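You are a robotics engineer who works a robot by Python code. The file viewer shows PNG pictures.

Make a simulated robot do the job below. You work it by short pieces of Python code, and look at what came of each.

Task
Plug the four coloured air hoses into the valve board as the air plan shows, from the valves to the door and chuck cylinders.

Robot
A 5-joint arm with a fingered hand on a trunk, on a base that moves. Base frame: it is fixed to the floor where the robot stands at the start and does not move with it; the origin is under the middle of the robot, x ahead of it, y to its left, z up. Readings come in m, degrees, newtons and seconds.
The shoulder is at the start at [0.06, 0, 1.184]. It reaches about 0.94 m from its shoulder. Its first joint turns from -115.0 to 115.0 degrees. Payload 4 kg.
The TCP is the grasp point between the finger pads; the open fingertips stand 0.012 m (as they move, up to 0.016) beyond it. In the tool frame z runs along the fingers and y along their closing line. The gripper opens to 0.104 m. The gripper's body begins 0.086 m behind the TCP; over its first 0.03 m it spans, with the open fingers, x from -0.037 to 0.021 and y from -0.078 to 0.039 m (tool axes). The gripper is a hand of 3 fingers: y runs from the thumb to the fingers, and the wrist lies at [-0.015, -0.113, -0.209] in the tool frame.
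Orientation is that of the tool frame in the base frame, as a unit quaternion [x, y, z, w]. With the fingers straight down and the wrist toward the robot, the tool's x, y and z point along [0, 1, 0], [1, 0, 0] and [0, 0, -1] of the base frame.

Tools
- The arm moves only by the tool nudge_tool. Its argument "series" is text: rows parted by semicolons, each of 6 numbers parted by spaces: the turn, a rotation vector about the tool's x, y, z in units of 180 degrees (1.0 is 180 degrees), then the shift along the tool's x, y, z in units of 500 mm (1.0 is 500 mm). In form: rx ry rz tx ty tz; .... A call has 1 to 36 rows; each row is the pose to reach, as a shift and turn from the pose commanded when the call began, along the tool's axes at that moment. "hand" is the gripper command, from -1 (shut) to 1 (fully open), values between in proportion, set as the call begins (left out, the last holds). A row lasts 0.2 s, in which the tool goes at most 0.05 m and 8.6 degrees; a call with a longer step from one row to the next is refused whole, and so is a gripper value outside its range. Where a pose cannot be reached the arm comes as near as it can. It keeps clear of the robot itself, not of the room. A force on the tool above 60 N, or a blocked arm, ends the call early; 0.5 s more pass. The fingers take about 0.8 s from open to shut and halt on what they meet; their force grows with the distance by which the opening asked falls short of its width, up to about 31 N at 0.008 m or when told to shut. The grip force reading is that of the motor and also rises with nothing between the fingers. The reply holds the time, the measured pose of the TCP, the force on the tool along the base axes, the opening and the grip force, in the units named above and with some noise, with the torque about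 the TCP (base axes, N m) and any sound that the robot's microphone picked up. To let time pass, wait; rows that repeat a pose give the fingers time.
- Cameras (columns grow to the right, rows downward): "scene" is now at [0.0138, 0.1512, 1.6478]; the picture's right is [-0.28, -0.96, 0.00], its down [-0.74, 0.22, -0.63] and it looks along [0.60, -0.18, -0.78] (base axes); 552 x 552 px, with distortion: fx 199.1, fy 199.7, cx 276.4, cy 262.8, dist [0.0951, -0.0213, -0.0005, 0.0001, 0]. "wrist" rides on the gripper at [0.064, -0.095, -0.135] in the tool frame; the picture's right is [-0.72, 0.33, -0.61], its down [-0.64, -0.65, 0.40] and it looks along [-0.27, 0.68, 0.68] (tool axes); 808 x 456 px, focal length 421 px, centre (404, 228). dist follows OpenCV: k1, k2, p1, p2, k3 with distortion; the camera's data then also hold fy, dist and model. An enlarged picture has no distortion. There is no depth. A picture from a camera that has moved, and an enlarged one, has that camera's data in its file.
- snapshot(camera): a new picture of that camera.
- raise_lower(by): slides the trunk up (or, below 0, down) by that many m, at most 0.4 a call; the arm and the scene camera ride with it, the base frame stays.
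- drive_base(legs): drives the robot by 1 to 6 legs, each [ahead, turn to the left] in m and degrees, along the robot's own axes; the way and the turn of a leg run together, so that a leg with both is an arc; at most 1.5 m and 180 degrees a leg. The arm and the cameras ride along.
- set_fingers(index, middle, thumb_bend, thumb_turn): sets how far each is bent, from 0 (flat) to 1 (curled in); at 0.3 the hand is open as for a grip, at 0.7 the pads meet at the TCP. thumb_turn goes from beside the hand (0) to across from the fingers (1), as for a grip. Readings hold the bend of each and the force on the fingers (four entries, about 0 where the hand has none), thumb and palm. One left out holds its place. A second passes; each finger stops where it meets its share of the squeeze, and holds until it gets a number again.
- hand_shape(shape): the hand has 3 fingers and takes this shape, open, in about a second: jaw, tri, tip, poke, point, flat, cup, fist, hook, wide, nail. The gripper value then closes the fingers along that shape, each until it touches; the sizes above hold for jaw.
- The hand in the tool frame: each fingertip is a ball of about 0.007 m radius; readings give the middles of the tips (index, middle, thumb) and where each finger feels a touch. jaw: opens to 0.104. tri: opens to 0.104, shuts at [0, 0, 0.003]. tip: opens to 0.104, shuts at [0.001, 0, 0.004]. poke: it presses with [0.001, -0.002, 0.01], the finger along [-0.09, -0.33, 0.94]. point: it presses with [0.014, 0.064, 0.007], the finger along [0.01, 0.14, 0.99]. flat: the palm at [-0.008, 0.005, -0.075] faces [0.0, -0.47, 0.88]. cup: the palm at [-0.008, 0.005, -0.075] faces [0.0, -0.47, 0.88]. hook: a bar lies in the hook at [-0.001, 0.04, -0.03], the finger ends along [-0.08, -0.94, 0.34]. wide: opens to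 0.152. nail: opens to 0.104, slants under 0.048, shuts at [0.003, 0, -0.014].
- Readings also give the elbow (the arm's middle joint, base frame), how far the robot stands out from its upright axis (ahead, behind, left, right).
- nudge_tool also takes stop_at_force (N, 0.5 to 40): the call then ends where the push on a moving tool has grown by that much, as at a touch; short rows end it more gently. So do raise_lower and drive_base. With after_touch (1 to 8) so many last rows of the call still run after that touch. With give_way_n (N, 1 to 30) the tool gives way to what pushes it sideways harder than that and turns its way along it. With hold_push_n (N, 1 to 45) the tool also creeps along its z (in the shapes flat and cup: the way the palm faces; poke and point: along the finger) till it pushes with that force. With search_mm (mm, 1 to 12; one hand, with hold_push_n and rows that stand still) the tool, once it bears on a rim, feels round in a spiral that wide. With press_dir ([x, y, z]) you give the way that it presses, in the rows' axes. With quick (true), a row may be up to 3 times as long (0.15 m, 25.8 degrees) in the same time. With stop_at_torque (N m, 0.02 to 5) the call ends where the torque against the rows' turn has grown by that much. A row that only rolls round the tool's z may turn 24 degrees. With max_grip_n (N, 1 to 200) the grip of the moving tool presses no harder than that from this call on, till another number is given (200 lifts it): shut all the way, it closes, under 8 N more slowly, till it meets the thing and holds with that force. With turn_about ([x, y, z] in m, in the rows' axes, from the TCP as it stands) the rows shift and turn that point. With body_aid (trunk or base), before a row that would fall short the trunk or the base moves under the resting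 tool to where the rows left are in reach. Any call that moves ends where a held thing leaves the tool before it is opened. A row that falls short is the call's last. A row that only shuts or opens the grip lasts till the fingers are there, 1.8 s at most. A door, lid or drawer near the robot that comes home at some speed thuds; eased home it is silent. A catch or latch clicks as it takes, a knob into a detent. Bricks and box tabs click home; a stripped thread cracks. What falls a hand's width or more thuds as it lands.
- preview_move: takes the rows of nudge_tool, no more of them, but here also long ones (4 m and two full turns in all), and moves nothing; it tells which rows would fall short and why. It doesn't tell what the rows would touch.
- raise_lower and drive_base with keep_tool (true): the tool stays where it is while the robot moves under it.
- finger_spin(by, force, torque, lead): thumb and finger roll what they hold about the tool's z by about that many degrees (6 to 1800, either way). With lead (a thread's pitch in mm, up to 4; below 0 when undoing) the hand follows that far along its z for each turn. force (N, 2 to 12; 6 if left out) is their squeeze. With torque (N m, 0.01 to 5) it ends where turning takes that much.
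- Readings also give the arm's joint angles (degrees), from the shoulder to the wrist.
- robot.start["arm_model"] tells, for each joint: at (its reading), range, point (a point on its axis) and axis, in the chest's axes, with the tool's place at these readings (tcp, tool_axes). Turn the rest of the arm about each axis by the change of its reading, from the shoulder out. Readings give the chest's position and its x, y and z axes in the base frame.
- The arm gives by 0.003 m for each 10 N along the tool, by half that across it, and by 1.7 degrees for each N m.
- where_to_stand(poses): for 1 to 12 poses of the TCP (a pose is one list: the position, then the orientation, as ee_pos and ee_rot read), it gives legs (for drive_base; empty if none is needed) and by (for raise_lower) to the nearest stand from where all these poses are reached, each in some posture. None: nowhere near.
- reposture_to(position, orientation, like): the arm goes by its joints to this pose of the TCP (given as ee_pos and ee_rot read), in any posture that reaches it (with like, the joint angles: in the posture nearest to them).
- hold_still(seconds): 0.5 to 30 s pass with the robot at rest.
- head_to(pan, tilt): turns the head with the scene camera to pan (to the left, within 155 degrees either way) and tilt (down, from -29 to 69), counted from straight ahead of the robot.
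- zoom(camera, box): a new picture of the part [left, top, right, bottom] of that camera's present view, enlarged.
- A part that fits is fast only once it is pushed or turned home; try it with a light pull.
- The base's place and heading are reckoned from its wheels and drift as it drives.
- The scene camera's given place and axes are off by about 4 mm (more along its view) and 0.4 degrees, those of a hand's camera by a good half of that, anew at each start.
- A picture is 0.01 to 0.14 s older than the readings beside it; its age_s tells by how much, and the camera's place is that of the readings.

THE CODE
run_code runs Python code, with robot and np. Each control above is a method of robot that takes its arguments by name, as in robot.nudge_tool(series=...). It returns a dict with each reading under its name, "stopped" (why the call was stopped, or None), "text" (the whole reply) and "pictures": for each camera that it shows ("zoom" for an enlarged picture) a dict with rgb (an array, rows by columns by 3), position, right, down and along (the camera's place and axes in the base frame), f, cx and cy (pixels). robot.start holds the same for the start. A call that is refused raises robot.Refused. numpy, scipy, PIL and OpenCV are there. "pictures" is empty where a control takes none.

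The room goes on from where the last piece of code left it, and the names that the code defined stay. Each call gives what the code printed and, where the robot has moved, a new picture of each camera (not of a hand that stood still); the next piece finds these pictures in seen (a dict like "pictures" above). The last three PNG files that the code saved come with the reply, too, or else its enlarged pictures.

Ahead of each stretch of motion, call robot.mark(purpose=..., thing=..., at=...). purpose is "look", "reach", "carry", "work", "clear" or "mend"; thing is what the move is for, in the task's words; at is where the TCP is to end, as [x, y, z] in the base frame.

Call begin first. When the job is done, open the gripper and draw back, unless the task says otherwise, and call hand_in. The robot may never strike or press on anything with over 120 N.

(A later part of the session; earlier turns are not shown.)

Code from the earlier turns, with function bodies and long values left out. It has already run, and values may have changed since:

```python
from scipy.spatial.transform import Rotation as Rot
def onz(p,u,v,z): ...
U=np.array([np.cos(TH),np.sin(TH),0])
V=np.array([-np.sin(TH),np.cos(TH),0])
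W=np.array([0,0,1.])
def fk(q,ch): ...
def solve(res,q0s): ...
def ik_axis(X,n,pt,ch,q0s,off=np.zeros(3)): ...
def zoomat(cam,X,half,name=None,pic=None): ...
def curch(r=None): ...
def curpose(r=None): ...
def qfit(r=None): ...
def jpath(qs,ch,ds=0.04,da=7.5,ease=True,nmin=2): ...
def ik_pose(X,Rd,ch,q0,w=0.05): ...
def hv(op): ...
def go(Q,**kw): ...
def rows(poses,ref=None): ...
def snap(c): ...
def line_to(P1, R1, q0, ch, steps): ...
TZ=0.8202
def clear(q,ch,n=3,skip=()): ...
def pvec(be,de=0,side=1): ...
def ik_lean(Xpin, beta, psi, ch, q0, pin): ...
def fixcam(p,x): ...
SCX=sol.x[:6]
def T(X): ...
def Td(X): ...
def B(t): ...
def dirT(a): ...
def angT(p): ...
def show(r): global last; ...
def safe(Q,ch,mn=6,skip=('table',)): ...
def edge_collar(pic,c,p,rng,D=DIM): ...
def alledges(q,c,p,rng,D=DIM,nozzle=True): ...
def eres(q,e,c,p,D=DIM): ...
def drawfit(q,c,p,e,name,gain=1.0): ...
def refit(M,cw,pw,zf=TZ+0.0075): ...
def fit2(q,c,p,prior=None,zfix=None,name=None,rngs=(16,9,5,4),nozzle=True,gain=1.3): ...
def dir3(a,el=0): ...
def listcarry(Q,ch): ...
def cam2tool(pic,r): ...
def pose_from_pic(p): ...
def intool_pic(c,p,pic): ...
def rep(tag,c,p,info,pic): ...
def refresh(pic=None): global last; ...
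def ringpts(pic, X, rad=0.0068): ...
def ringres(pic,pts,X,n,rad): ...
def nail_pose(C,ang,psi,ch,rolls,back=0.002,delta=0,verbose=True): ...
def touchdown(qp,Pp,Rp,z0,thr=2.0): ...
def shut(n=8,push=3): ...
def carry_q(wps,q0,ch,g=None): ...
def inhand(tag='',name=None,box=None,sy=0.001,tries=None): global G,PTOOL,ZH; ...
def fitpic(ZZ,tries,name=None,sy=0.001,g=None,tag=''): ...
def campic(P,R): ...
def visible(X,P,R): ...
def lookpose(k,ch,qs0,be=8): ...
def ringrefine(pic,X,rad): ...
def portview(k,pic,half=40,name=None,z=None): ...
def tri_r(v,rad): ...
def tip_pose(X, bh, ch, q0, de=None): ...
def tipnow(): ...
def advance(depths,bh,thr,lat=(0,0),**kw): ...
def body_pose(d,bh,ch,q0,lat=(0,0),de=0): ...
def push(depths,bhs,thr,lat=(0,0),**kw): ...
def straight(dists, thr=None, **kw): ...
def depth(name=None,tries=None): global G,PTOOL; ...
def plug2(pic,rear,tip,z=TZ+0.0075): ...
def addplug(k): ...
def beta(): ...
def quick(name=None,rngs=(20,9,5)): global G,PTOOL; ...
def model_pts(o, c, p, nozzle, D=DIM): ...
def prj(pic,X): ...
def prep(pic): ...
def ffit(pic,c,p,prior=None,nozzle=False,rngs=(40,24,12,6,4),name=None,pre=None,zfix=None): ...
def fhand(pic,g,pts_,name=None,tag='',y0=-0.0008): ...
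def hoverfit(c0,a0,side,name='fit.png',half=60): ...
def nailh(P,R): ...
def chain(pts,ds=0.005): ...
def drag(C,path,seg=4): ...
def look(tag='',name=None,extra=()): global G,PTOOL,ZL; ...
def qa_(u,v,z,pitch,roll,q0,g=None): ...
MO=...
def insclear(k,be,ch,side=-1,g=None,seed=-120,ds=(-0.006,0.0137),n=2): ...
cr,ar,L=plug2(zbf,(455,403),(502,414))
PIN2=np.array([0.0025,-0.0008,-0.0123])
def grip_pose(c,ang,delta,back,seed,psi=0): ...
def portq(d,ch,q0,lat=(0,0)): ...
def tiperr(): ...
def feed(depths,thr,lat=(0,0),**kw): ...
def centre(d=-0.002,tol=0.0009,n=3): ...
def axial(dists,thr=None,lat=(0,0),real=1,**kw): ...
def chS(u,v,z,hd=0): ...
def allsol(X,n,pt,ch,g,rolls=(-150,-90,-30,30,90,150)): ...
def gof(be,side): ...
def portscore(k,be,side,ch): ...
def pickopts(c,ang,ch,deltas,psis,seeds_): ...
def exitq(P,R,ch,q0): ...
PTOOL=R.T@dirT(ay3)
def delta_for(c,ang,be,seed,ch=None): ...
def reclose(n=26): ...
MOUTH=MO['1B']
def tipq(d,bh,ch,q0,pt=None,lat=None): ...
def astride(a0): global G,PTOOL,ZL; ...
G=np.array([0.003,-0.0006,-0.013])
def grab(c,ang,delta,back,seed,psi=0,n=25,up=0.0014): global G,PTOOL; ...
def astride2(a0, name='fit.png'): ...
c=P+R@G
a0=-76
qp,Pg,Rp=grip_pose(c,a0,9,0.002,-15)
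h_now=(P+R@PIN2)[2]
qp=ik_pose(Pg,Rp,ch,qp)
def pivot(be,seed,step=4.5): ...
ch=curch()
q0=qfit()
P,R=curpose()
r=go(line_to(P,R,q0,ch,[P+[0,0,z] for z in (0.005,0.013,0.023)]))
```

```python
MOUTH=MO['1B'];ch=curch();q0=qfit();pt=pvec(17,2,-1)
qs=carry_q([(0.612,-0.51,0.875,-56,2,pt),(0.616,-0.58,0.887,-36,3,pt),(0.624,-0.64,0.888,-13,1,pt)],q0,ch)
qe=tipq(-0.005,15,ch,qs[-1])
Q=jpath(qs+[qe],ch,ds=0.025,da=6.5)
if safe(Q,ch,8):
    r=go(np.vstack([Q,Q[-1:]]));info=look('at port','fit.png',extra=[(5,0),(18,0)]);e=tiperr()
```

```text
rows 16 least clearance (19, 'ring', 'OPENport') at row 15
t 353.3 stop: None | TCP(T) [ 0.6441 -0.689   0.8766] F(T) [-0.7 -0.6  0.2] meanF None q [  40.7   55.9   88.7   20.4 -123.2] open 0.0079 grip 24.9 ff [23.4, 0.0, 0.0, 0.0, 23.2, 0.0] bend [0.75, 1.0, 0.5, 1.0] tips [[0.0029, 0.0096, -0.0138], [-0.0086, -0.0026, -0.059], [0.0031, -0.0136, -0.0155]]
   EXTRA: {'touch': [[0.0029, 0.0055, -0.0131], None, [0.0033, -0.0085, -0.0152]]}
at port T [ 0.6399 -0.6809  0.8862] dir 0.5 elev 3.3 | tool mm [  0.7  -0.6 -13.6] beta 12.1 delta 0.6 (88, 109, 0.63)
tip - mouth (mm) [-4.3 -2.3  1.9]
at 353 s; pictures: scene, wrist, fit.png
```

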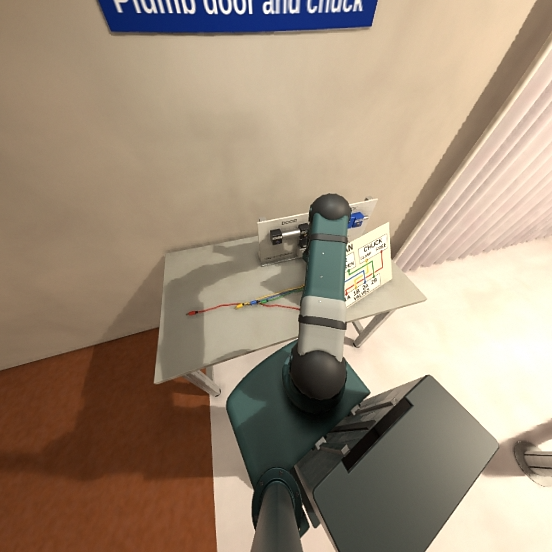

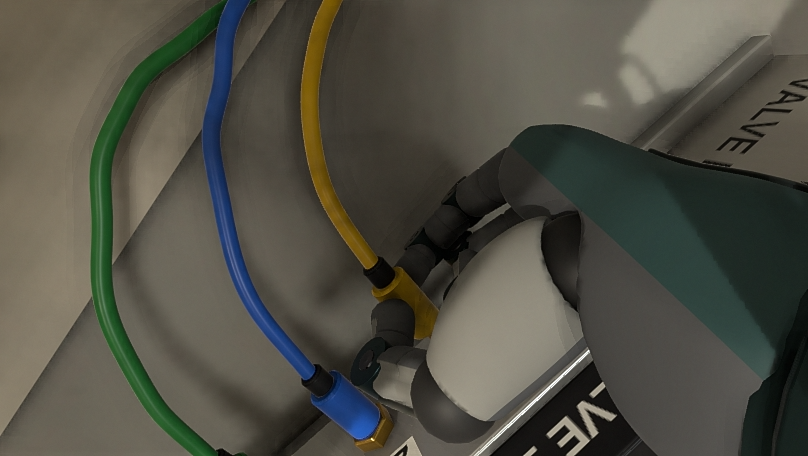

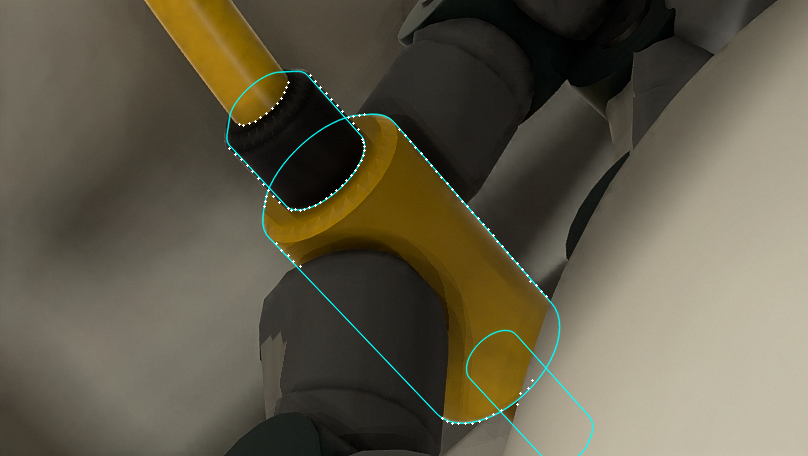

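```python
def meanpose(n=4):
    global last
    Ps=[pose_from_pic(snap('wrist')) for i in range(n)];P=np.mean([p for p,_ in Ps],0);R=Rot.from_matrix([r for _,r in Ps]).mean().as_matrix()
    last=dict(last,ee_pos=P.tolist(),ee_rot=Rot.from_matrix(R).as_quat().tolist());return P,R
def viaplug(kref,k,name=None):
    wp=snap('wrist');cg=MO[kref]-0.0137*U;zz=zoomat('wrist',cg,62,None,wp)
    c,p,info=ffit(zz,cg,U,prior=lambda c,p:np.r_[(c-cg)@U/0.002,Td(p)[1:]/0.02],name=name)
    Pz,Rz_=pose_from_pic(zz);m=Rz_.T@(c+0.0137*U+MO[k]-MO[kref]-Pz);P,R=meanpose()
    M=P+R@m;print('mouth via',kref,'- stored (mm)',(Td(M-MO[k])*1000).round(1),info);return M if info[0]>55 else MO[k]
M=viaplug('2A','1B','fit2.png');MOUTH=0.6*M+0.4*(MO['1B']+0.0004*V);LAT=(0,0);e=tiperr()
ch=curch();q=tipq(-0.002,15,ch,qfit());r=go(np.array([q,q]));look('aimed');M=viaplug('2A','1B');MOUTH=0.6*M+0.4*(MO['1B']+0.0004*V);e=tiperr()
if np.hypot(e[1],e[2])<0.0022:
    q=qfit();Q=[]
    for d in (-0.0012,0.0003,0.0018,0.003,0.004): q=tipq(d,15+0.2*max(0,d*1000),ch,q);Q.append(q)
    if safe(Q,ch,3):
        robot.mark(purpose='work',thing='yellow hose into valve port 1B',at=(curpose()[0]+0.016*U).tolist())
        r=go(np.array(Q),stop_at_force=4);look('fed','fit.png');meanpose();e=tiperr()
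```

```text
mouth via 2A - stored (mm) [ 0.5 -0.3 -0.1] (93, 126, 0.43)
tip - mouth (mm) [-5.  -1.9  2.4]
t 358.3 stop: None | TCP(T) [ 0.6466 -0.6888  0.8754] F(T) [-0.  -0.1  0. ] meanF None q [  40.5   56.6   87.2   22.5 -124.5] open 0.0074 grip 25.3 ff [23.1, 0.0, 0.1, 0.0, 22.3, 0.1] bend [0.75, 1.0, 0.5, 1.0] tips [[0.004, 0.0096, -0.0137], [-0.0086, -0.0026, -0.059], [0.0044, -0.0139, -0.0153]]
   EXTRA: {'touch': [[0.0034, 0.0051, -0.0134], None, [0.0048, -0.0091, -0.015]]}
aimed T [ 0.6421 -0.6803  0.8849] dir -2.0 elev 4.6 | tool mm [  1.   -1.4 -13.2] beta 13.0 delta -4.0 (89, 107, 0.73)
mouth via 2A - stored (mm) [ 0.2  0.  -0.8] (95, 118, 0.43)
tip - mouth (mm) [-2.3 -3.   1.5]
at 359 s; pictures: scene, wrist, fit2.png
```

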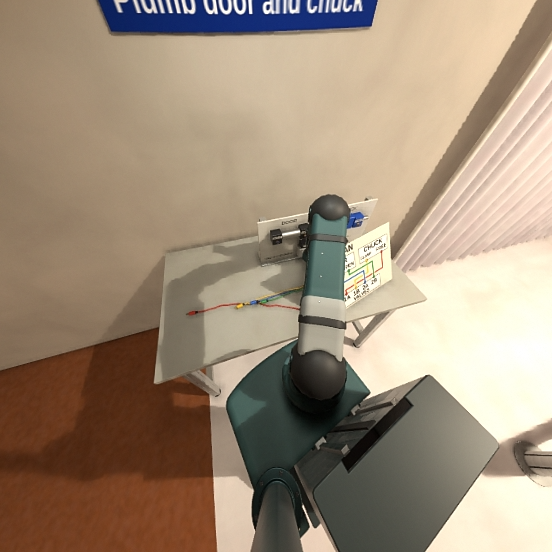

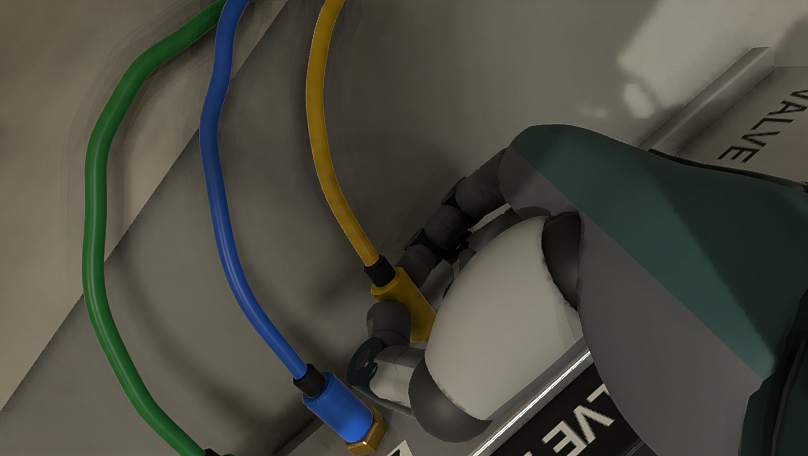

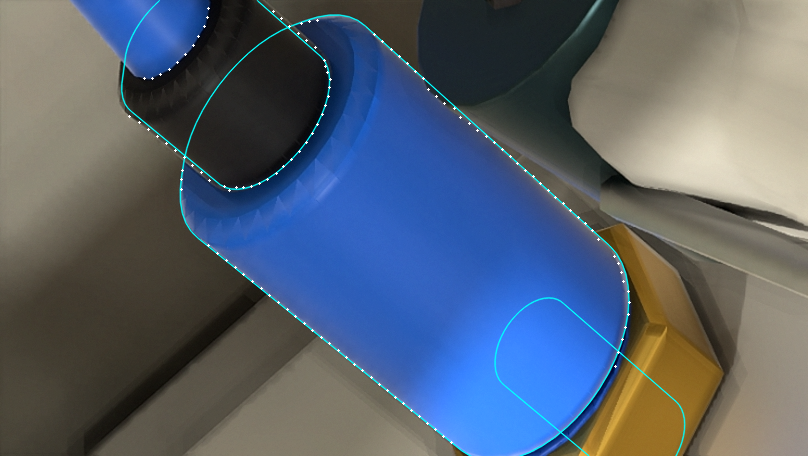

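```python
def shift(d):
    P,R=curpose();ch=curch();q=ik_axis(tipnow()+d,R@PTOOL,PTOOL,ch,[qfit()],off=G+0.0275*PTOOL)[0];return go(np.array([q,q]))
def aim(kref,k,d=-0.0025,tol=0.0012,n=3):
    global MOUTH
    for i in range(n+1):
        look('aim',extra=[(beta(),0)])
        if kref: M=viaplug(kref,k);MOUTH=0.6*M+0.4*(MO[k]+0.0004*V)
        else: meanpose()
        e=tiperr()
        if np.hypot(e[1],e[2])<tol: return True
        if i<n: shift((d-e[0])*U-e[1]*V-e[2]*W)
    return False
if aim('2A','1B',n=2):
    P,R=curpose();robot.mark(purpose='work',thing='yellow hose into valve port 1B',at=(P+0.016*U).tolist())
    e=Td(tipnow()-MOUTH);r=axial(np.arange(0.0012,0.0035-e[0]+1e-4,0.0012),4,lat=(-e[1]*0.5,-e[2]*0.5))
    if r: look('fed','fit.png');meanpose();e=tiperr()
```

```text
aim T [ 0.642  -0.6802  0.8848] dir -3.1 elev 4.4 | tool mm [  1.   -1.4 -13.4] beta 13.9 delta -4.6 (86, 109, 0.69)
mouth via 2A - stored (mm) [ 0.3  0.  -0.7] (92, 117, 0.32)
tip - mouth (mm) [-2.4 -3.4  1.5]
t 361.7 stop: None | TCP(T) [ 0.6468 -0.6849  0.8721] F(T) [0.6 0.1 0.6] meanF None q [  40.2   56.7   87.5   22.1 -124.2] open 0.0076 grip 25.3 ff [23.5, 0.1, 0.1, 0.0, 23.1, 0.0] bend [0.75, 1.0, 0.5, 1.0] tips [[0.0031, 0.0097, -0.0144], [-0.0086, -0.0026, -0.059], [0.0044, -0.0139, -0.0153]]
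   EXTRA: {'touch': [[0.0027, 0.0048, -0.0131], None, [0.003, -0.0085, -0.0156]]}
aim T [ 0.6423 -0.6767  0.8819] dir -3.0 elev 5.1 | tool mm [  0.8  -1.4 -13.5] beta 13.4 delta -4.9 (89, 108, 0.68)
mouth via 2A - stored (mm) [ 0.5  0.4 -1.5] (89, 114, 0.39)
tip - mouth (mm) [-2.2 -0.1 -0.6]
rows 4 least clearance (9, 'ring', 'OPENport') at row 3
t 363.2 stop: None | TCP(T) [ 0.6498 -0.6851  0.8719] F(T) [-1.3 -0.1 -0.4] meanF None q [  40.    57.2   86.5   22.6 -124. ] open 0.0079 grip 24.7 ff [24.0, 0.0, 0.0, 0.0, 24.4, 0.0] bend [0.75, 1.0, 0.5, 1.0] tips [[0.0031, 0.0097, -0.0144], [-0.0086, -0.0026, -0.059], [0.0025, -0.014, -0.0146]]
   EXTRA: {'touch': [[0.0029, 0.0052, -0.013], None, [0.0029, -0.0094, -0.0154]]}
fed T [ 0.6466 -0.6754  0.8832] dir -2.8 elev 4.4 | tool mm [  0.7  -1.2 -13.6] beta 13.8 delta -4.3 (84, 108, 0.58)
tip - mouth (mm) [2.3 1.2 0.3]
at 363 s; pictures: scene, wrist, fit.png
```

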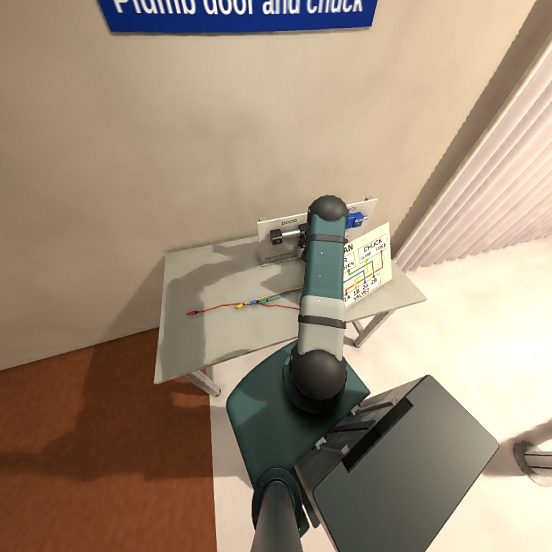

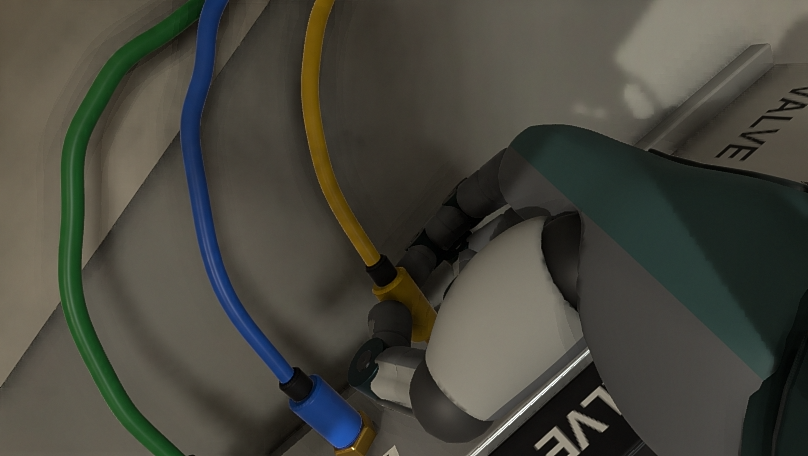

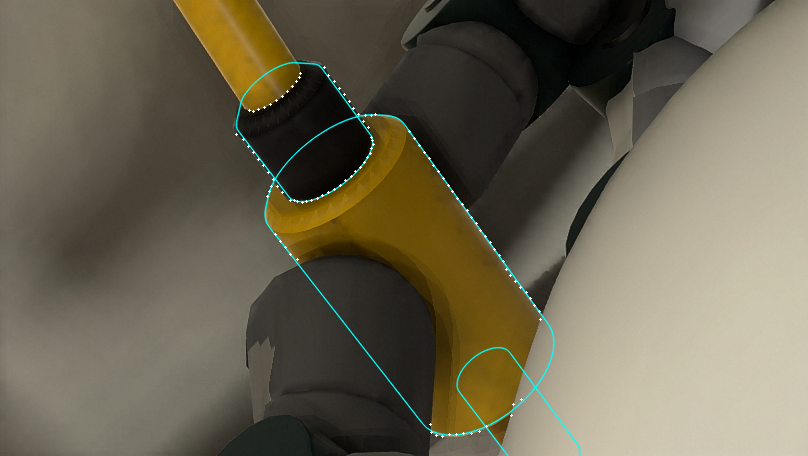

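```python
def ramp(depths,leans,thr,de=-2,real=0.0137,blend=2):
    ch=curch();q=qfit();P,R=curpose();o=Td(P+R@G-MOUTH);Q=[];d0=np.degrees(np.arcsin((R.T@U)[1]))
    for i,(d,b) in enumerate(zip(depths,leans)):
        f=max(0,1-(i+1)/blend);q=body_pose(d,b,ch,q,lat=(o[1]*f,o[2]*f),de=de+(d0-de)*f);Q.append(q)
    chk=[q for q,d in zip(Q,depths) if d<=real]
    if chk and not safe(chk,ch,3): return None
    return go(np.array(Q),stop_at_force=thr)
r=ramp([0.0035,0.005,0.0065,0.008,0.0095],[17,18,19,20,21],8,blend=4);look('fed','fit.png',extra=[(20,-2)]);meanpose();e=tiperr()
```

```text
rows 5 least clearance (11, 'ring', 'OPENport') at row 1
t 364.6 stop: None | TCP(T) [ 0.6574 -0.6873  0.8734] F(T) [-3.6 -0.1 -2.4] meanF None q [  40.1   56.6   88.4   18.4 -130.6] open 0.0079 grip 25.1 ff [25.8, 0.0, 0.1, 0.1, 23.6, 0.0] bend [0.75, 1.0, 0.5, 1.0] tips [[0.0033, 0.0106, -0.0137], [-0.0086, -0.0026, -0.059], [0.0025, -0.014, -0.0146]]
   EXTRA: {'touch': [[0.0018, 0.0048, -0.0134], None, [0.0033, -0.0096, -0.0147]]}
fed T [ 0.6532 -0.6788  0.8844] dir 0.9 elev 2.2 | tool mm [  0.9  -1.1 -13.4] beta 18.8 delta -3.3 (83, 108, 0.63)
tip - mouth (mm) [ 8.7 -0.4  0.5]
at 365 s; pictures: scene, wrist, fit.png
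```

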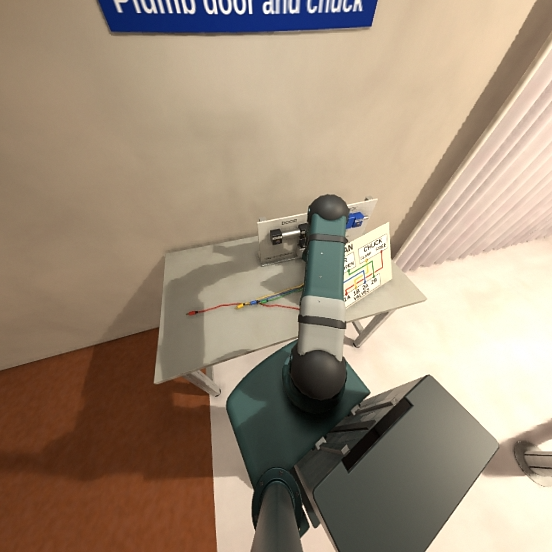

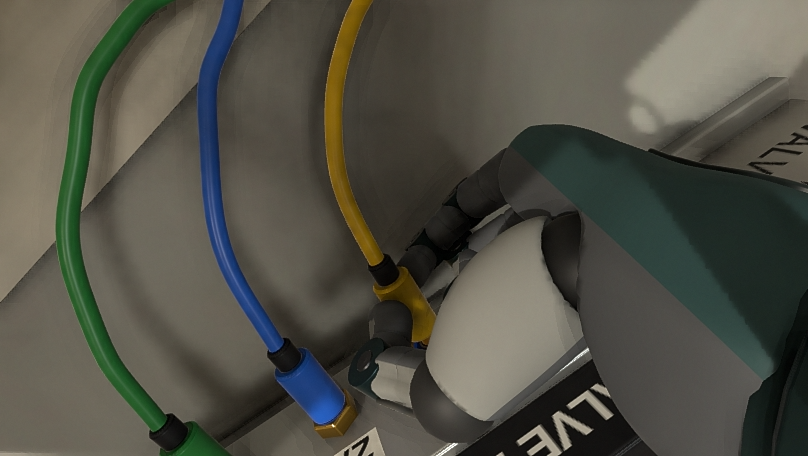

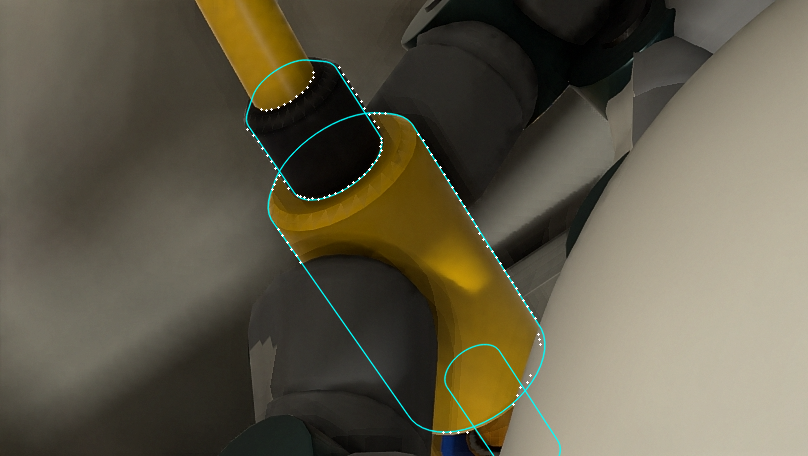

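```python
ds_=np.arange(0.011,0.0261,0.002);r=ramp(ds_,np.interp(ds_,[0.009,0.02],[21,26]),20,de=-3,real=0.016,blend=3);look('home','fit.png',extra=[(23,-4)]);e=tiperr();print(clear(qfit(),curch(),2))
```

```text
rows 3 least clearance (11, 'ring', 'OPENport') at row 1
t 367.0 stop: stopped in row 8: the force on the tool changed by as much as was asked; the commanded pose now lies on the row's line, as far along as the tool got | TCP(T) [ 0.666  -0.6853  0.8764] F(T) [-10.6  -5.6   3.5] meanF None q [  39.6   56.2   90.6   12.8 -134.6] open 0.0069 grip 25.4 ff [20.9, 0.1, 0.0, 0.1, 27.9, 0.1] bend [0.75, 1.0, 0.5, 1.0] tips [[0.0038, 0.0086, -0.0131], [-0.0086, -0.0026, -0.059], [0.0082, -0.0142, -0.0155]]
   EXTRA: {'touch': [[0.0043, 0.0053, -0.0128], None, [0.0067, -0.0089, -0.0147]]}
home T [ 0.6556 -0.6779  0.8842] dir -2.8 elev 2.4 | tool mm [  5.6  -1.4 -14. ] beta 26.5 delta -6.7 (101, 117, 0.51)
tip - mouth (mm) [11.1 -1.2  0.4]
[(14, 'fingers', 'manifold'), (15, 'ring', 'OPENport')]
at 367 s; pictures: scene, wrist, fit.png
```

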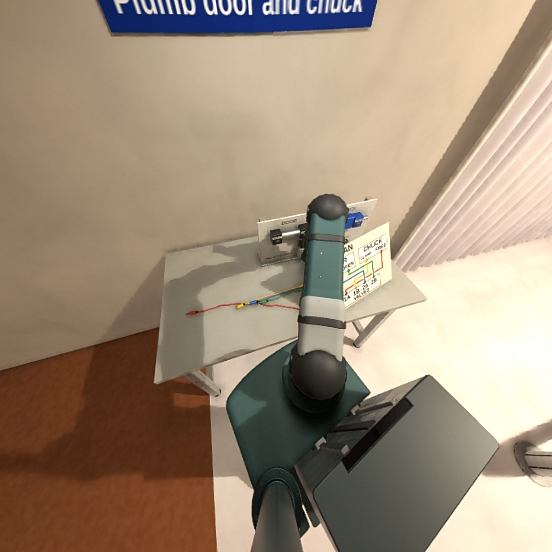

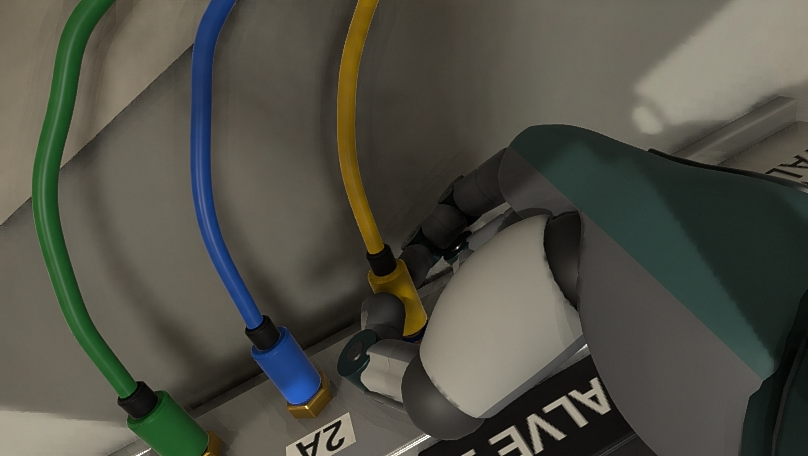

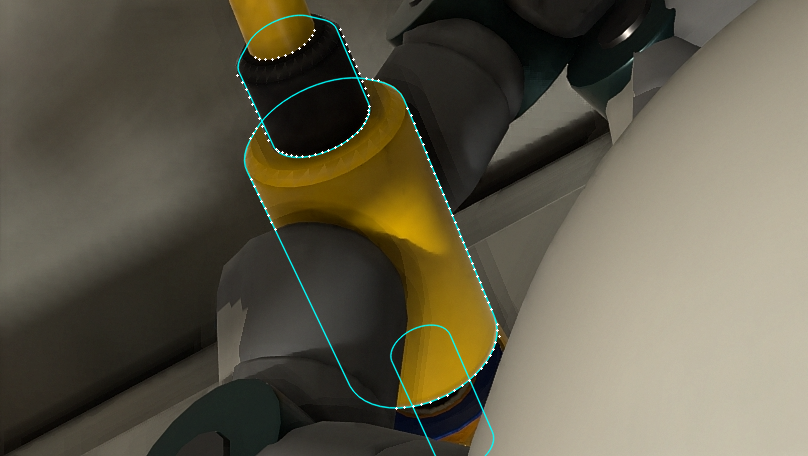

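```python
r=axial([-0.002,-0.002,-0.002],lat=(-0.0018,0.0011),real=-1)
f=Td(r['mean force']);lat=tuple(np.clip(f[1:]*0.0003,-0.001,0.001))
r=axial(np.arange(0.002,0.0141,0.002),19,lat=lat,real=0.005);look('home','fit.png',extra=[(25,-4)]);e=tiperr();print(clear(qfit(),curch(),2))
```

```text
t 367.8 stop: None | TCP(T) [ 0.6648 -0.6861  0.8768] F(T) [-4.3  1.5 -0.9] meanF [-4.46  0.6  -0.99] q [  39.9   55.9   91.2   12.2 -134.9] open 0.0065 grip 25.3 ff [24.6, 0.1, 0.0, 0.1, 22.9, 0.0] bend [0.75, 1.0, 0.5, 1.0] tips [[0.004, 0.0094, -0.0133], [-0.0086, -0.0026, -0.059], [0.0058, -0.013, -0.0159]]
   EXTRA: {'touch': [[0.0038, 0.0059, -0.0129], None, [0.0061, -0.0079, -0.0146]]}
rows 2 least clearance (11, 'fingers', 'manifold') at row 1
t 369.5 stop: None | TCP(T) [ 0.6709 -0.6851  0.8764] F(T) [-22.4  -5.    0.4] meanF None q [  39.3   57.    89.    13.8 -134.5] open 0.0076 grip 25.0 ff [24.9, 0.0, 0.0, 0.1, 27.6, 0.0] bend [0.75, 1.0, 0.5, 1.0] tips [[0.003, 0.0092, -0.0134], [-0.0086, -0.0026, -0.059], [0.0077, -0.0129, -0.016]]
   EXTRA: {'touch': [[0.0012, 0.0055, -0.0123], None, [0.0077, -0.0087, -0.0161]], 'heard': 'snap'}
home T [ 0.659  -0.6785  0.8845] dir -1.7 elev 2.3 | tool mm [  6.4  -1.1 -15.4] beta 25.8 delta -6.0 (100, 116, 0.52)
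tip - mouth (mm) [14.5 -1.3  0.6]
[(9, 'fingers', 'manifold'), (10, 'ring', 'OPENport')]
at 369 s; pictures: scene, wrist, fit.png
```

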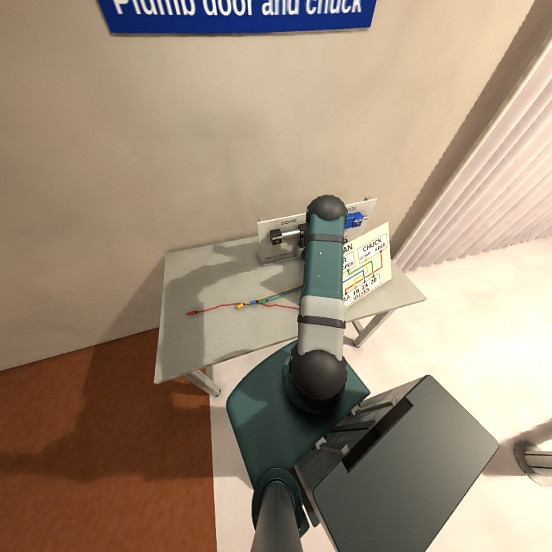

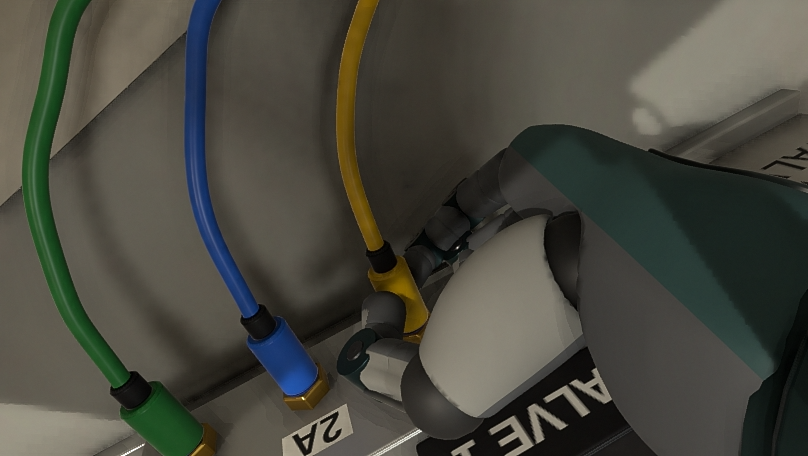

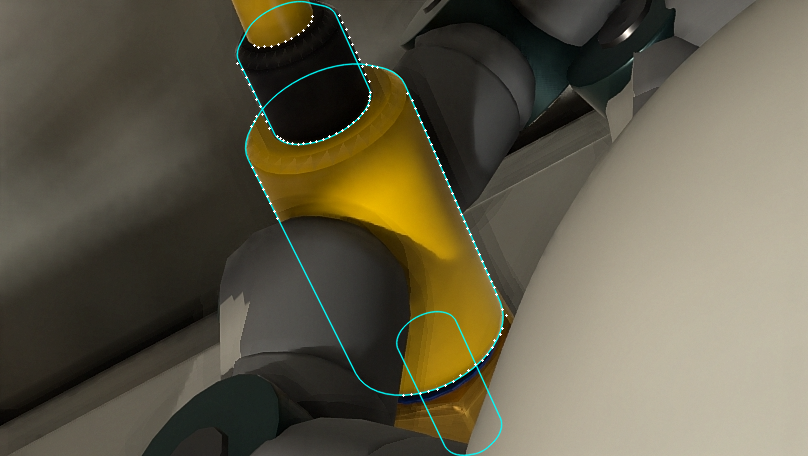

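```python
robot.mark(purpose='work',thing='yellow hose in valve port 1B (light pull check)',at=(curpose()[0]-0.008*U).tolist())
r=axial([-0.005,-0.010,-0.014,-0.017,-0.017,-0.017],real=-1);look('pulled');e=tiperr()
sp=snap('scene');spf=fixcam(sp,SCX);zb=zoomat('scene',B([0.48,-0.32,0.828]),62,'zb.png',spf)
```

```text
t 370.7 stop: None | TCP(T) [ 0.6678 -0.6874  0.876 ] F(T) [10.1  2.6 -1.3] meanF [ 8.83  2.14 -0.02] q [  40.    55.9   91.    12.2 -135. ] open 0.0065 grip 24.7 ff [22.6, 0.1, 0.1, 0.0, 21.2, 0.1] bend [0.74, 1.0, 0.5, 1.0] tips [[0.0035, 0.0103, -0.0137], [-0.0086, -0.0026, -0.059], [0.0042, -0.0129, -0.0157]]
   EXTRA: {'touch': [[0.003, 0.0057, -0.0127], None, [0.0037, -0.0082, -0.0142]]}
pulled T [ 0.6581 -0.6797  0.8851] dir 1.6 elev 0.0 | tool mm [  3.2  -0.7 -14.2] beta 25.0 delta -1.9 (93, 114, 0.6)
tip - mouth (mm) [13.7 -0.9  0.2]
at 371 s; pictures: scene, wrist, zb.png
```

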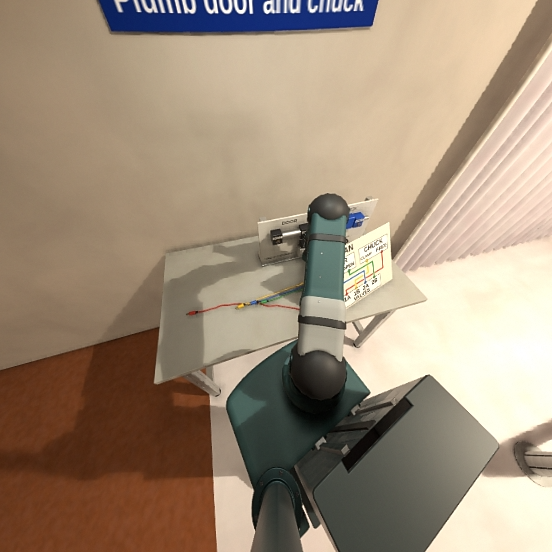

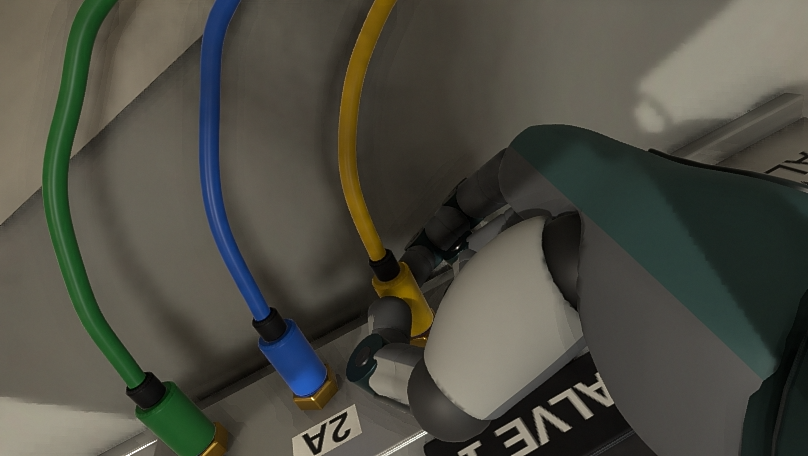

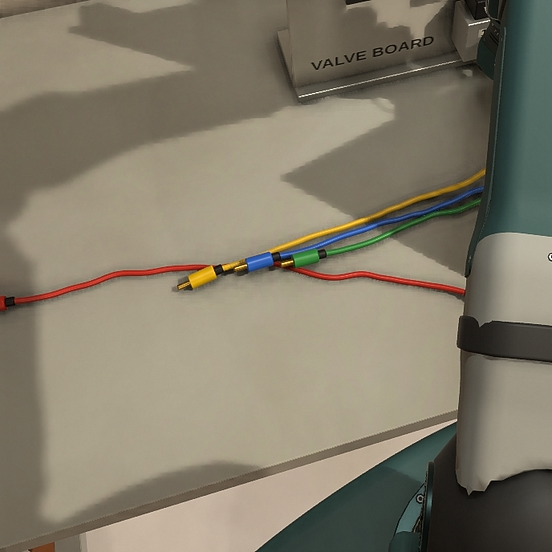

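```python
addplug('1B');refresh();P,R=curpose();ch=curch();q0=qfit()
q1,q2=exitq(P,R,ch,q0)
G=np.array([0.002,-0.0008,-0.013]);pt=pvec(24,0,-1)
qs=carry_q([(0.634,-0.61,0.905,-14,2,pt),(0.60,-0.53,0.905,-45,6,pt)],q2,ch)
q3=qa_(0.52,-0.48,0.885,50,-25,qs[-1])
Qx=jpath([q0,q1]+qs+[q3],ch)
print([clear(q,ch,1)[0] for q in Qx],Qx[-1].round(0))
for dz in (0,0.06,0.12):
    ch2=(ch[0],ch[1]+[0,0,dz]);qp,Pp,Rp=nail_pose(cr,ar,0,ch2,[0],back=0.002,delta=8);qh=ik_pose(Pp+[0,0,0.04],Rp,ch2,qp);print(qh.round(0),np.linalg.norm(fk(qh,ch2)[0]-Pp-[0,0,0.04]).round(4))
    for a in (-100,-90,-85): nail_pose(cr,a,0,ch2,[-25],back=0.002,delta=0)
```

```text
[(2, 'fingers', 'plug1B'), (18, 'fingers', 'plug1B'), (29, 'fingers', 'manifold'), (32, 'cam', 'plan'), (33, 'cam', 'plan'), (33, 'cam', 'plan'), (45, 'palm', 'SHUTport'), (47, 'palm', 'SHUTport'), (52, 'wrist', 'plan'), (49, 'wrist', 'plan'), (49, 'wrist', 'plan'), (53, 'wrist', 'plan'), (56, 'fingers', 'table'), (56, 'fingers', 'table'), (57, 'fingers', 'table'), (59, 'fingers', 'table')] [ 28.  43. 137. -40. -25.]
nail q [ 44.2  58.8 147.  -62.6  11.8] err 0.0295 beta -7.1 side -1.0 wrist [ 0.28  -0.487  1.019] [(26, 'palm', 'plan'), (61, 'ring', 'plan'), (64, 'fingers', 'plan')]
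[ 44.  43. 147. -35.  11.] 0.0
nail q [ 41.3  57.8 147.  -62.7 -20. ] err 0.0290 beta 12.1 side -1.0 wrist [ 0.288 -0.48   1.022] [(58, 'palm', 'plan'), (65, 'ring', 'plan'), (72, 'fingers', 'plan')]
nail q [ 40.1  59.4 147.  -66.3 -31.1] err 0.0515 beta 19.4 side -1.0 wrist [ 0.285 -0.474  1.017] [(67, 'palm', 'plan'), (70, 'ring', 'plan'), (76, 'fingers', 'plan')]
nail q [ 39.5  61.  147.  -69.8 -36.9] err 0.0652 beta 23.6 side -1.0 wrist [ 0.28  -0.47   1.012] [(72, 'palm', 'plan'), (73, 'ring', 'plan'), (76, 'fingers', 'plan')]
nail q [ 44.2  71.5 139.3 -68.4  12. ] err 0.0000 beta -7.2 side -1.0 wrist [ 0.276 -0.485  1.019] [(27, 'palm', 'plan'), (63, 'fingers', 'plan'), (65, 'ring', 'plan')]
[ 44.  63. 145. -66.  12.] 0.0
nail q [ 41.3  70.7 139.4 -68.9 -20.2] err 0.0000 beta 12.5 side -1.0 wrist [ 0.283 -0.478  1.022] [(58, 'palm', 'plan'), (68, 'ring', 'plan'), (72, 'fingers', 'plan')]
nail q [ 40.1  72.5 139.6 -73.6 -31.7] err 0.0000 beta 20.4 side -1.0 wrist [ 0.277 -0.47   1.017] [(69, 'palm', 'plan'), (75, 'fingers', 'plan'), (75, 'ring', 'plan')]
nail q [ 39.4  74.  139.6 -77.2 -37.6] err 0.0000 beta 24.9 side -1.0 wrist [ 0.271 -0.466  1.012] [(74, 'palm', 'plan'), (76, 'fingers', 'plan'), (80, 'ring', 'plan')]
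nail q [ 44.2  82.2 129.9 -69.8  12. ] err 0.0000 beta -7.2 side -1.0 wrist [ 0.276 -0.485  1.019] [(27, 'palm', 'plan'), (63, 'fingers', 'plan'), (65, 'ring', 'plan')]
[ 44.  75. 136. -69.  12.] 0.0
nail q [ 41.2  81.5 130.1 -70.4 -20.2] err 0.0000 beta 12.5 side -1.0 wrist [ 0.283 -0.478  1.022] [(58, 'palm', 'plan'), (68, 'ring', 'plan'), (72, 'fingers', 'plan')]
nail q [ 40.   83.1 130.1 -74.8 -31.6] err 0.0000 beta 20.4 side -1.0 wrist [ 0.277 -0.47   1.017] [(69, 'palm', 'plan'), (75, 'fingers', 'plan'), (75, 'ring', 'plan')]
nail q [ 39.4  84.5 129.9 -78.1 -37.6] err 0.0000 beta 24.9 side -1.0 wrist [ 0.271 -0.466  1.012] [(74, 'palm', 'plan'), (76, 'fingers', 'plan'), (80, 'ring', 'plan')]
at 371 s; pictures: none, as the robot has not moved
```

```python
robot.mark(purpose='clear',thing='yellow hose in valve port 1B',at=fk(q2,ch)[0].tolist())
r=robot.nudge_tool(series=rows([(P+0.004*U,R)]*2),hand=hv(0.022));show(r)
refresh();q0=qfit();ch=curch()
Q=jpath([q0,q1]+qs+[q3],ch);Q=np.r_[[q0+(Q[0]-q0)*0.5],Q]
robot.mark(purpose='reach',thing='red hose plug',at=Pp.tolist())
r=go(Q)
if not r['stopped']:
    r=robot.raise_lower(by=0.12);show(r);refresh();ch=curch()
    qp,Pp,Rp=nail_pose(cr,ar,0,ch,[0],back=0.002,delta=8);qh=ik_pose(Pp+[0,0,0.04],Rp,ch,qp)
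    q0=qfit();qm=ik_pose(B([0.425,-0.485,0.915]),Rp,ch,qh);qm[4]=-8
    Q=jpath([q0,qm,qh],ch)
    if safe(Q,ch,12):
        r=go(Q,hand=hv(0.026));cr2,ar2=hoverfit(cr,ar,-1)
```

```text
t 371.6 stop: None | TCP(T) [ 0.667  -0.6878  0.8746] F(T) [ 0.7  0.6 -0.8] meanF None q [  39.8   56.2   90.5   12.5 -134.8] open 0.0262 grip 0.0 ff [0.0, 0.0, 0.1, 0.0, 0.0, 0.0] bend [0.71, 0.98, 0.5, 1.0] tips [[0.0024, 0.0201, -0.0141], [-0.0092, -0.0031, -0.0544], [0.003, -0.0219, -0.0147]]
t 375.3 stop: None | TCP(T) [ 0.5222 -0.4858  0.8705] F(T) [ 0.3 -0.1 -1.3] meanF None q [ 27.6  43.4 136.9 -40.4 -25.1] open 0.0226 grip 0.0 ff [0.0, 0.0, 0.1, 0.1, 0.0, 0.0] bend [0.71, 0.93, 0.5, 1.0] tips [[0.002, 0.019, -0.0136], [-0.0091, -0.0036, -0.0472], [0.0014, -0.0185, -0.0152]]
t 377.3 stop: None | TCP(T) [ 0.5217 -0.4861  0.9913] F(T) [ 0.3 -0.2  0. ] meanF None q [ 27.5  43.4 136.9 -40.3 -25.3] open 0.0226 grip 0.1 ff [0.0, 0.0, 0.0, 0.0, 0.0, 0.0] bend [0.71, 0.93, 0.5, 1.0] tips [[0.002, 0.019, -0.0136], [-0.0091, -0.0036, -0.0472], [0.0014, -0.0185, -0.0152]]
nail q [ 44.3  82.1 130.  -69.6  11.8] err 0.0000 beta -7.1 side -1.0 wrist [ 0.276 -0.485  1.019] [(27, 'palm', 'plan'), (63, 'fingers', 'plan'), (65, 'ring', 'plan')]
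rows 9 least clearance (22, 'palm', 'plan') at row 8
t 379.7 stop: None | TCP(T) [ 0.39   -0.524   0.8546] F(T) [ 0.6  0.9 -0.4] meanF None q [ 44.3  75.  136.3 -69.1  11.9] open 0.025 grip 0.1 ff [0.1, 0.0, 0.0, 0.1, 0.0, 0.1] bend [0.71, 0.93, 0.5, 1.0] tips [[0.0017, 0.0195, -0.0131], [-0.0091, -0.0036, -0.0472], [0.0022, -0.0205, -0.0158]]
plug [ 0.3892 -0.5238  0.8277] dir -120.5 (0, 3, 9)
at 380 s; pictures: scene, wrist, 609_zoom.png
```

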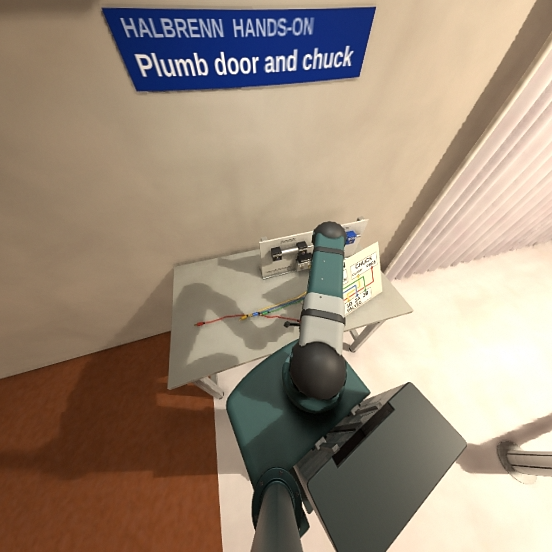

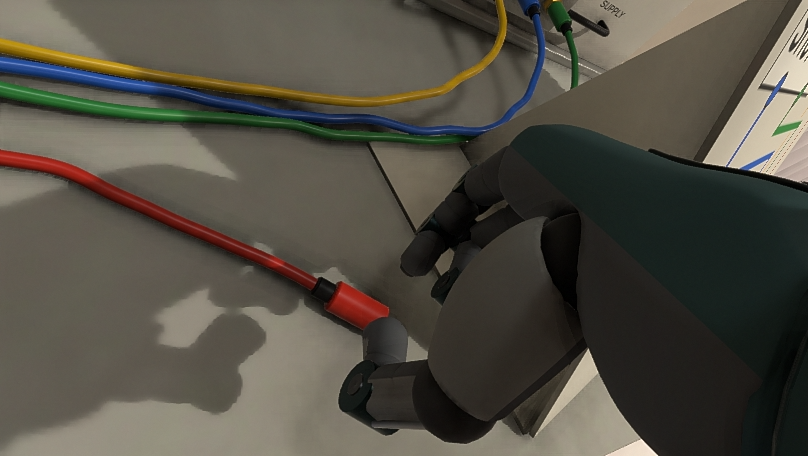

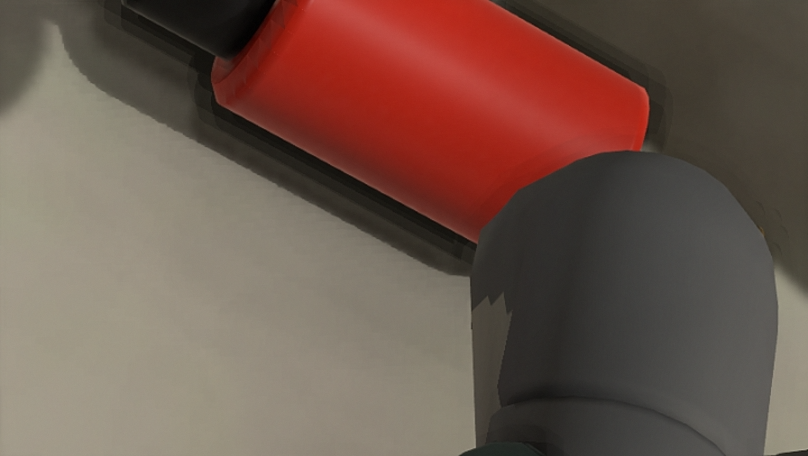

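```python
wp=refresh();a=onz(wp,333,294,TZ+0.0075);b=onz(wp,383,318,TZ+0.0075);d=(b-a)/np.linalg.norm(b-a);c=a+0.0135*d;print(T(c),angT(d))
cr2,ar2=hoverfit(c,angT(d),-1)
print('gusset foot',T(onz(wp,465,152,TZ)),T(onz(wp,528,432,TZ)))
qp,Pg,Rp=grip_pose(cr2,ar2,8,0.002,5)
```

```text
[ 0.4024 -0.5239  0.8277] -118.96696641793714
plug [ 0.4018 -0.5228  0.8272] dir -122.4 (97, 124, 0.61)
gusset foot [ 0.5225 -0.6464  0.8202] [ 0.3301 -0.6139  0.8202]
nail q [ 43.3  81.7 128.8 -68.6  15.5] err 0.0000 beta -9.5 side -1.0 wrist [ 0.285 -0.486  1.017] [(28, 'palm', 'plan'), (59, 'ring', 'plan'), (70, 'fingers', 'plan')]
at 380 s; pictures: fit.png
```

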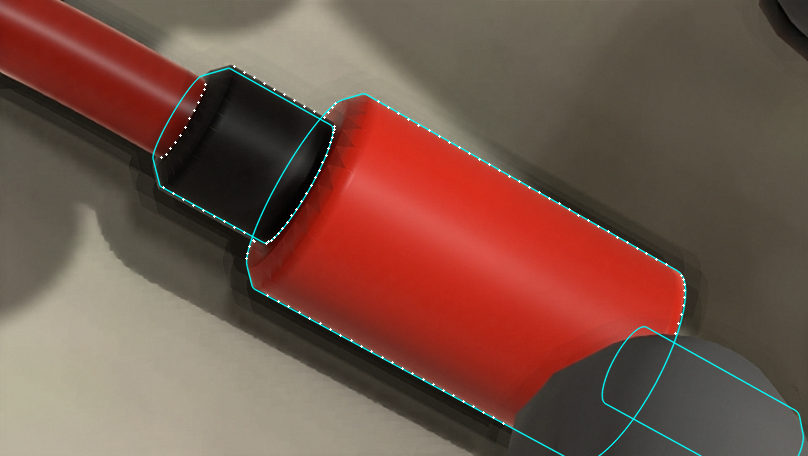

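```python
def grab(c,ang,delta,back,seed,psi=0,n=25,up=0.0005):
    global G,PTOOL
    qp,Pg,Rp=grip_pose(c,ang,delta,back,seed,psi);Pg=Pg+[0,0,up-0.0008];ch=curch();meanpose()
    Q=line_to(Pg,Rp,qp,ch,[Pg+[0,0,z] for z in (0.008,0.002,0,0)]);Q=np.r_[jpath([qfit(),Q[0]],ch,ds=0.013,da=5,ease=False),Q[1:]]
    if not safe(Q,ch,8): return None
    r=go(Q);X=c-back*dirT(ang);X[2]=TZ+0.0075
    P,R=meanpose();e=Td(P+R@PIN2-X);print('pinch - plug axis (mm)',(e*1000).round(1))
    if r['stopped'] or np.linalg.norm(e)>0.0055 or e[2]>0.0024 or r['ft_force'][2]>5: print('not closing');return None
    r=robot.nudge_tool(series='0 0 0 0 0 0; 0 0 0 0 0 0',hand=-1,max_grip_n=n);show(r)
    refresh();P,R=curpose();G=R.T@(c-P);G[1]=-0.001;PTOOL=R.T@dirT(ang);b=beta()
    return look('gripped','fit.png',extra=[(b,0),(b,delta/2),(b-6,0)])
info=grab(cr2,ar2,7,0.002,10)
```

```text
nail q [ 43.3  81.6 128.8 -68.3  14.3] err 0.0000 beta -8.7 side -1.0 wrist [ 0.286 -0.486  1.018] [(28, 'palm', 'plan'), (59, 'ring', 'plan'), (70, 'fingers', 'plan')]
rows 6 least clearance (22, 'palm', 'plan') at row 0
t 381.1 stop: None | TCP(T) [ 0.4032 -0.5244  0.8169] F(T) [-0.7 -0.8  0.4] meanF None q [ 43.4  80.9 129.3 -68.1  14.5] open 0.025 grip 0.0 ff [0.1, 0.1, 0.0, 0.0, 0.0, 0.0] bend [0.71, 0.93, 0.5, 1.0] tips [[0.0017, 0.0195, -0.0131], [-0.0091, -0.0036, -0.0472], [0.0022, -0.0205, -0.0158]]
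pinch - plug axis (mm) [-0.1 -0.1  1.5]
t 382.8 stop: None | TCP(T) [ 0.4034 -0.5245  0.8172] F(T) [ 0.4 -0.9  1.1] meanF [-0.15  0.09  0.44] q [ 43.4  80.8 129.3 -68.1  14.5] open 0.006 grip 24.8 ff [21.1, 0.0, 0.1, 0.1, 21.3, 0.1] bend [0.74, 0.98, 0.5, 1.0] tips [[0.0038, 0.0098, -0.0125], [-0.0093, -0.0034, -0.0538], [0.0039, -0.0144, -0.0148]]
   EXTRA: {'touch': [[0.0014, 0.0045, -0.0081], None, [0.0029, -0.0091, -0.0091]]}
gripped T [ 0.4022 -0.5219  0.827 ] dir -128.4 elev -0.3 | tool mm [ 1.3 -1.  -9.9] beta -8.6 delta 1.4 (93, 125, 0.46)
at 383 s; pictures: scene, wrist, fit.png
```

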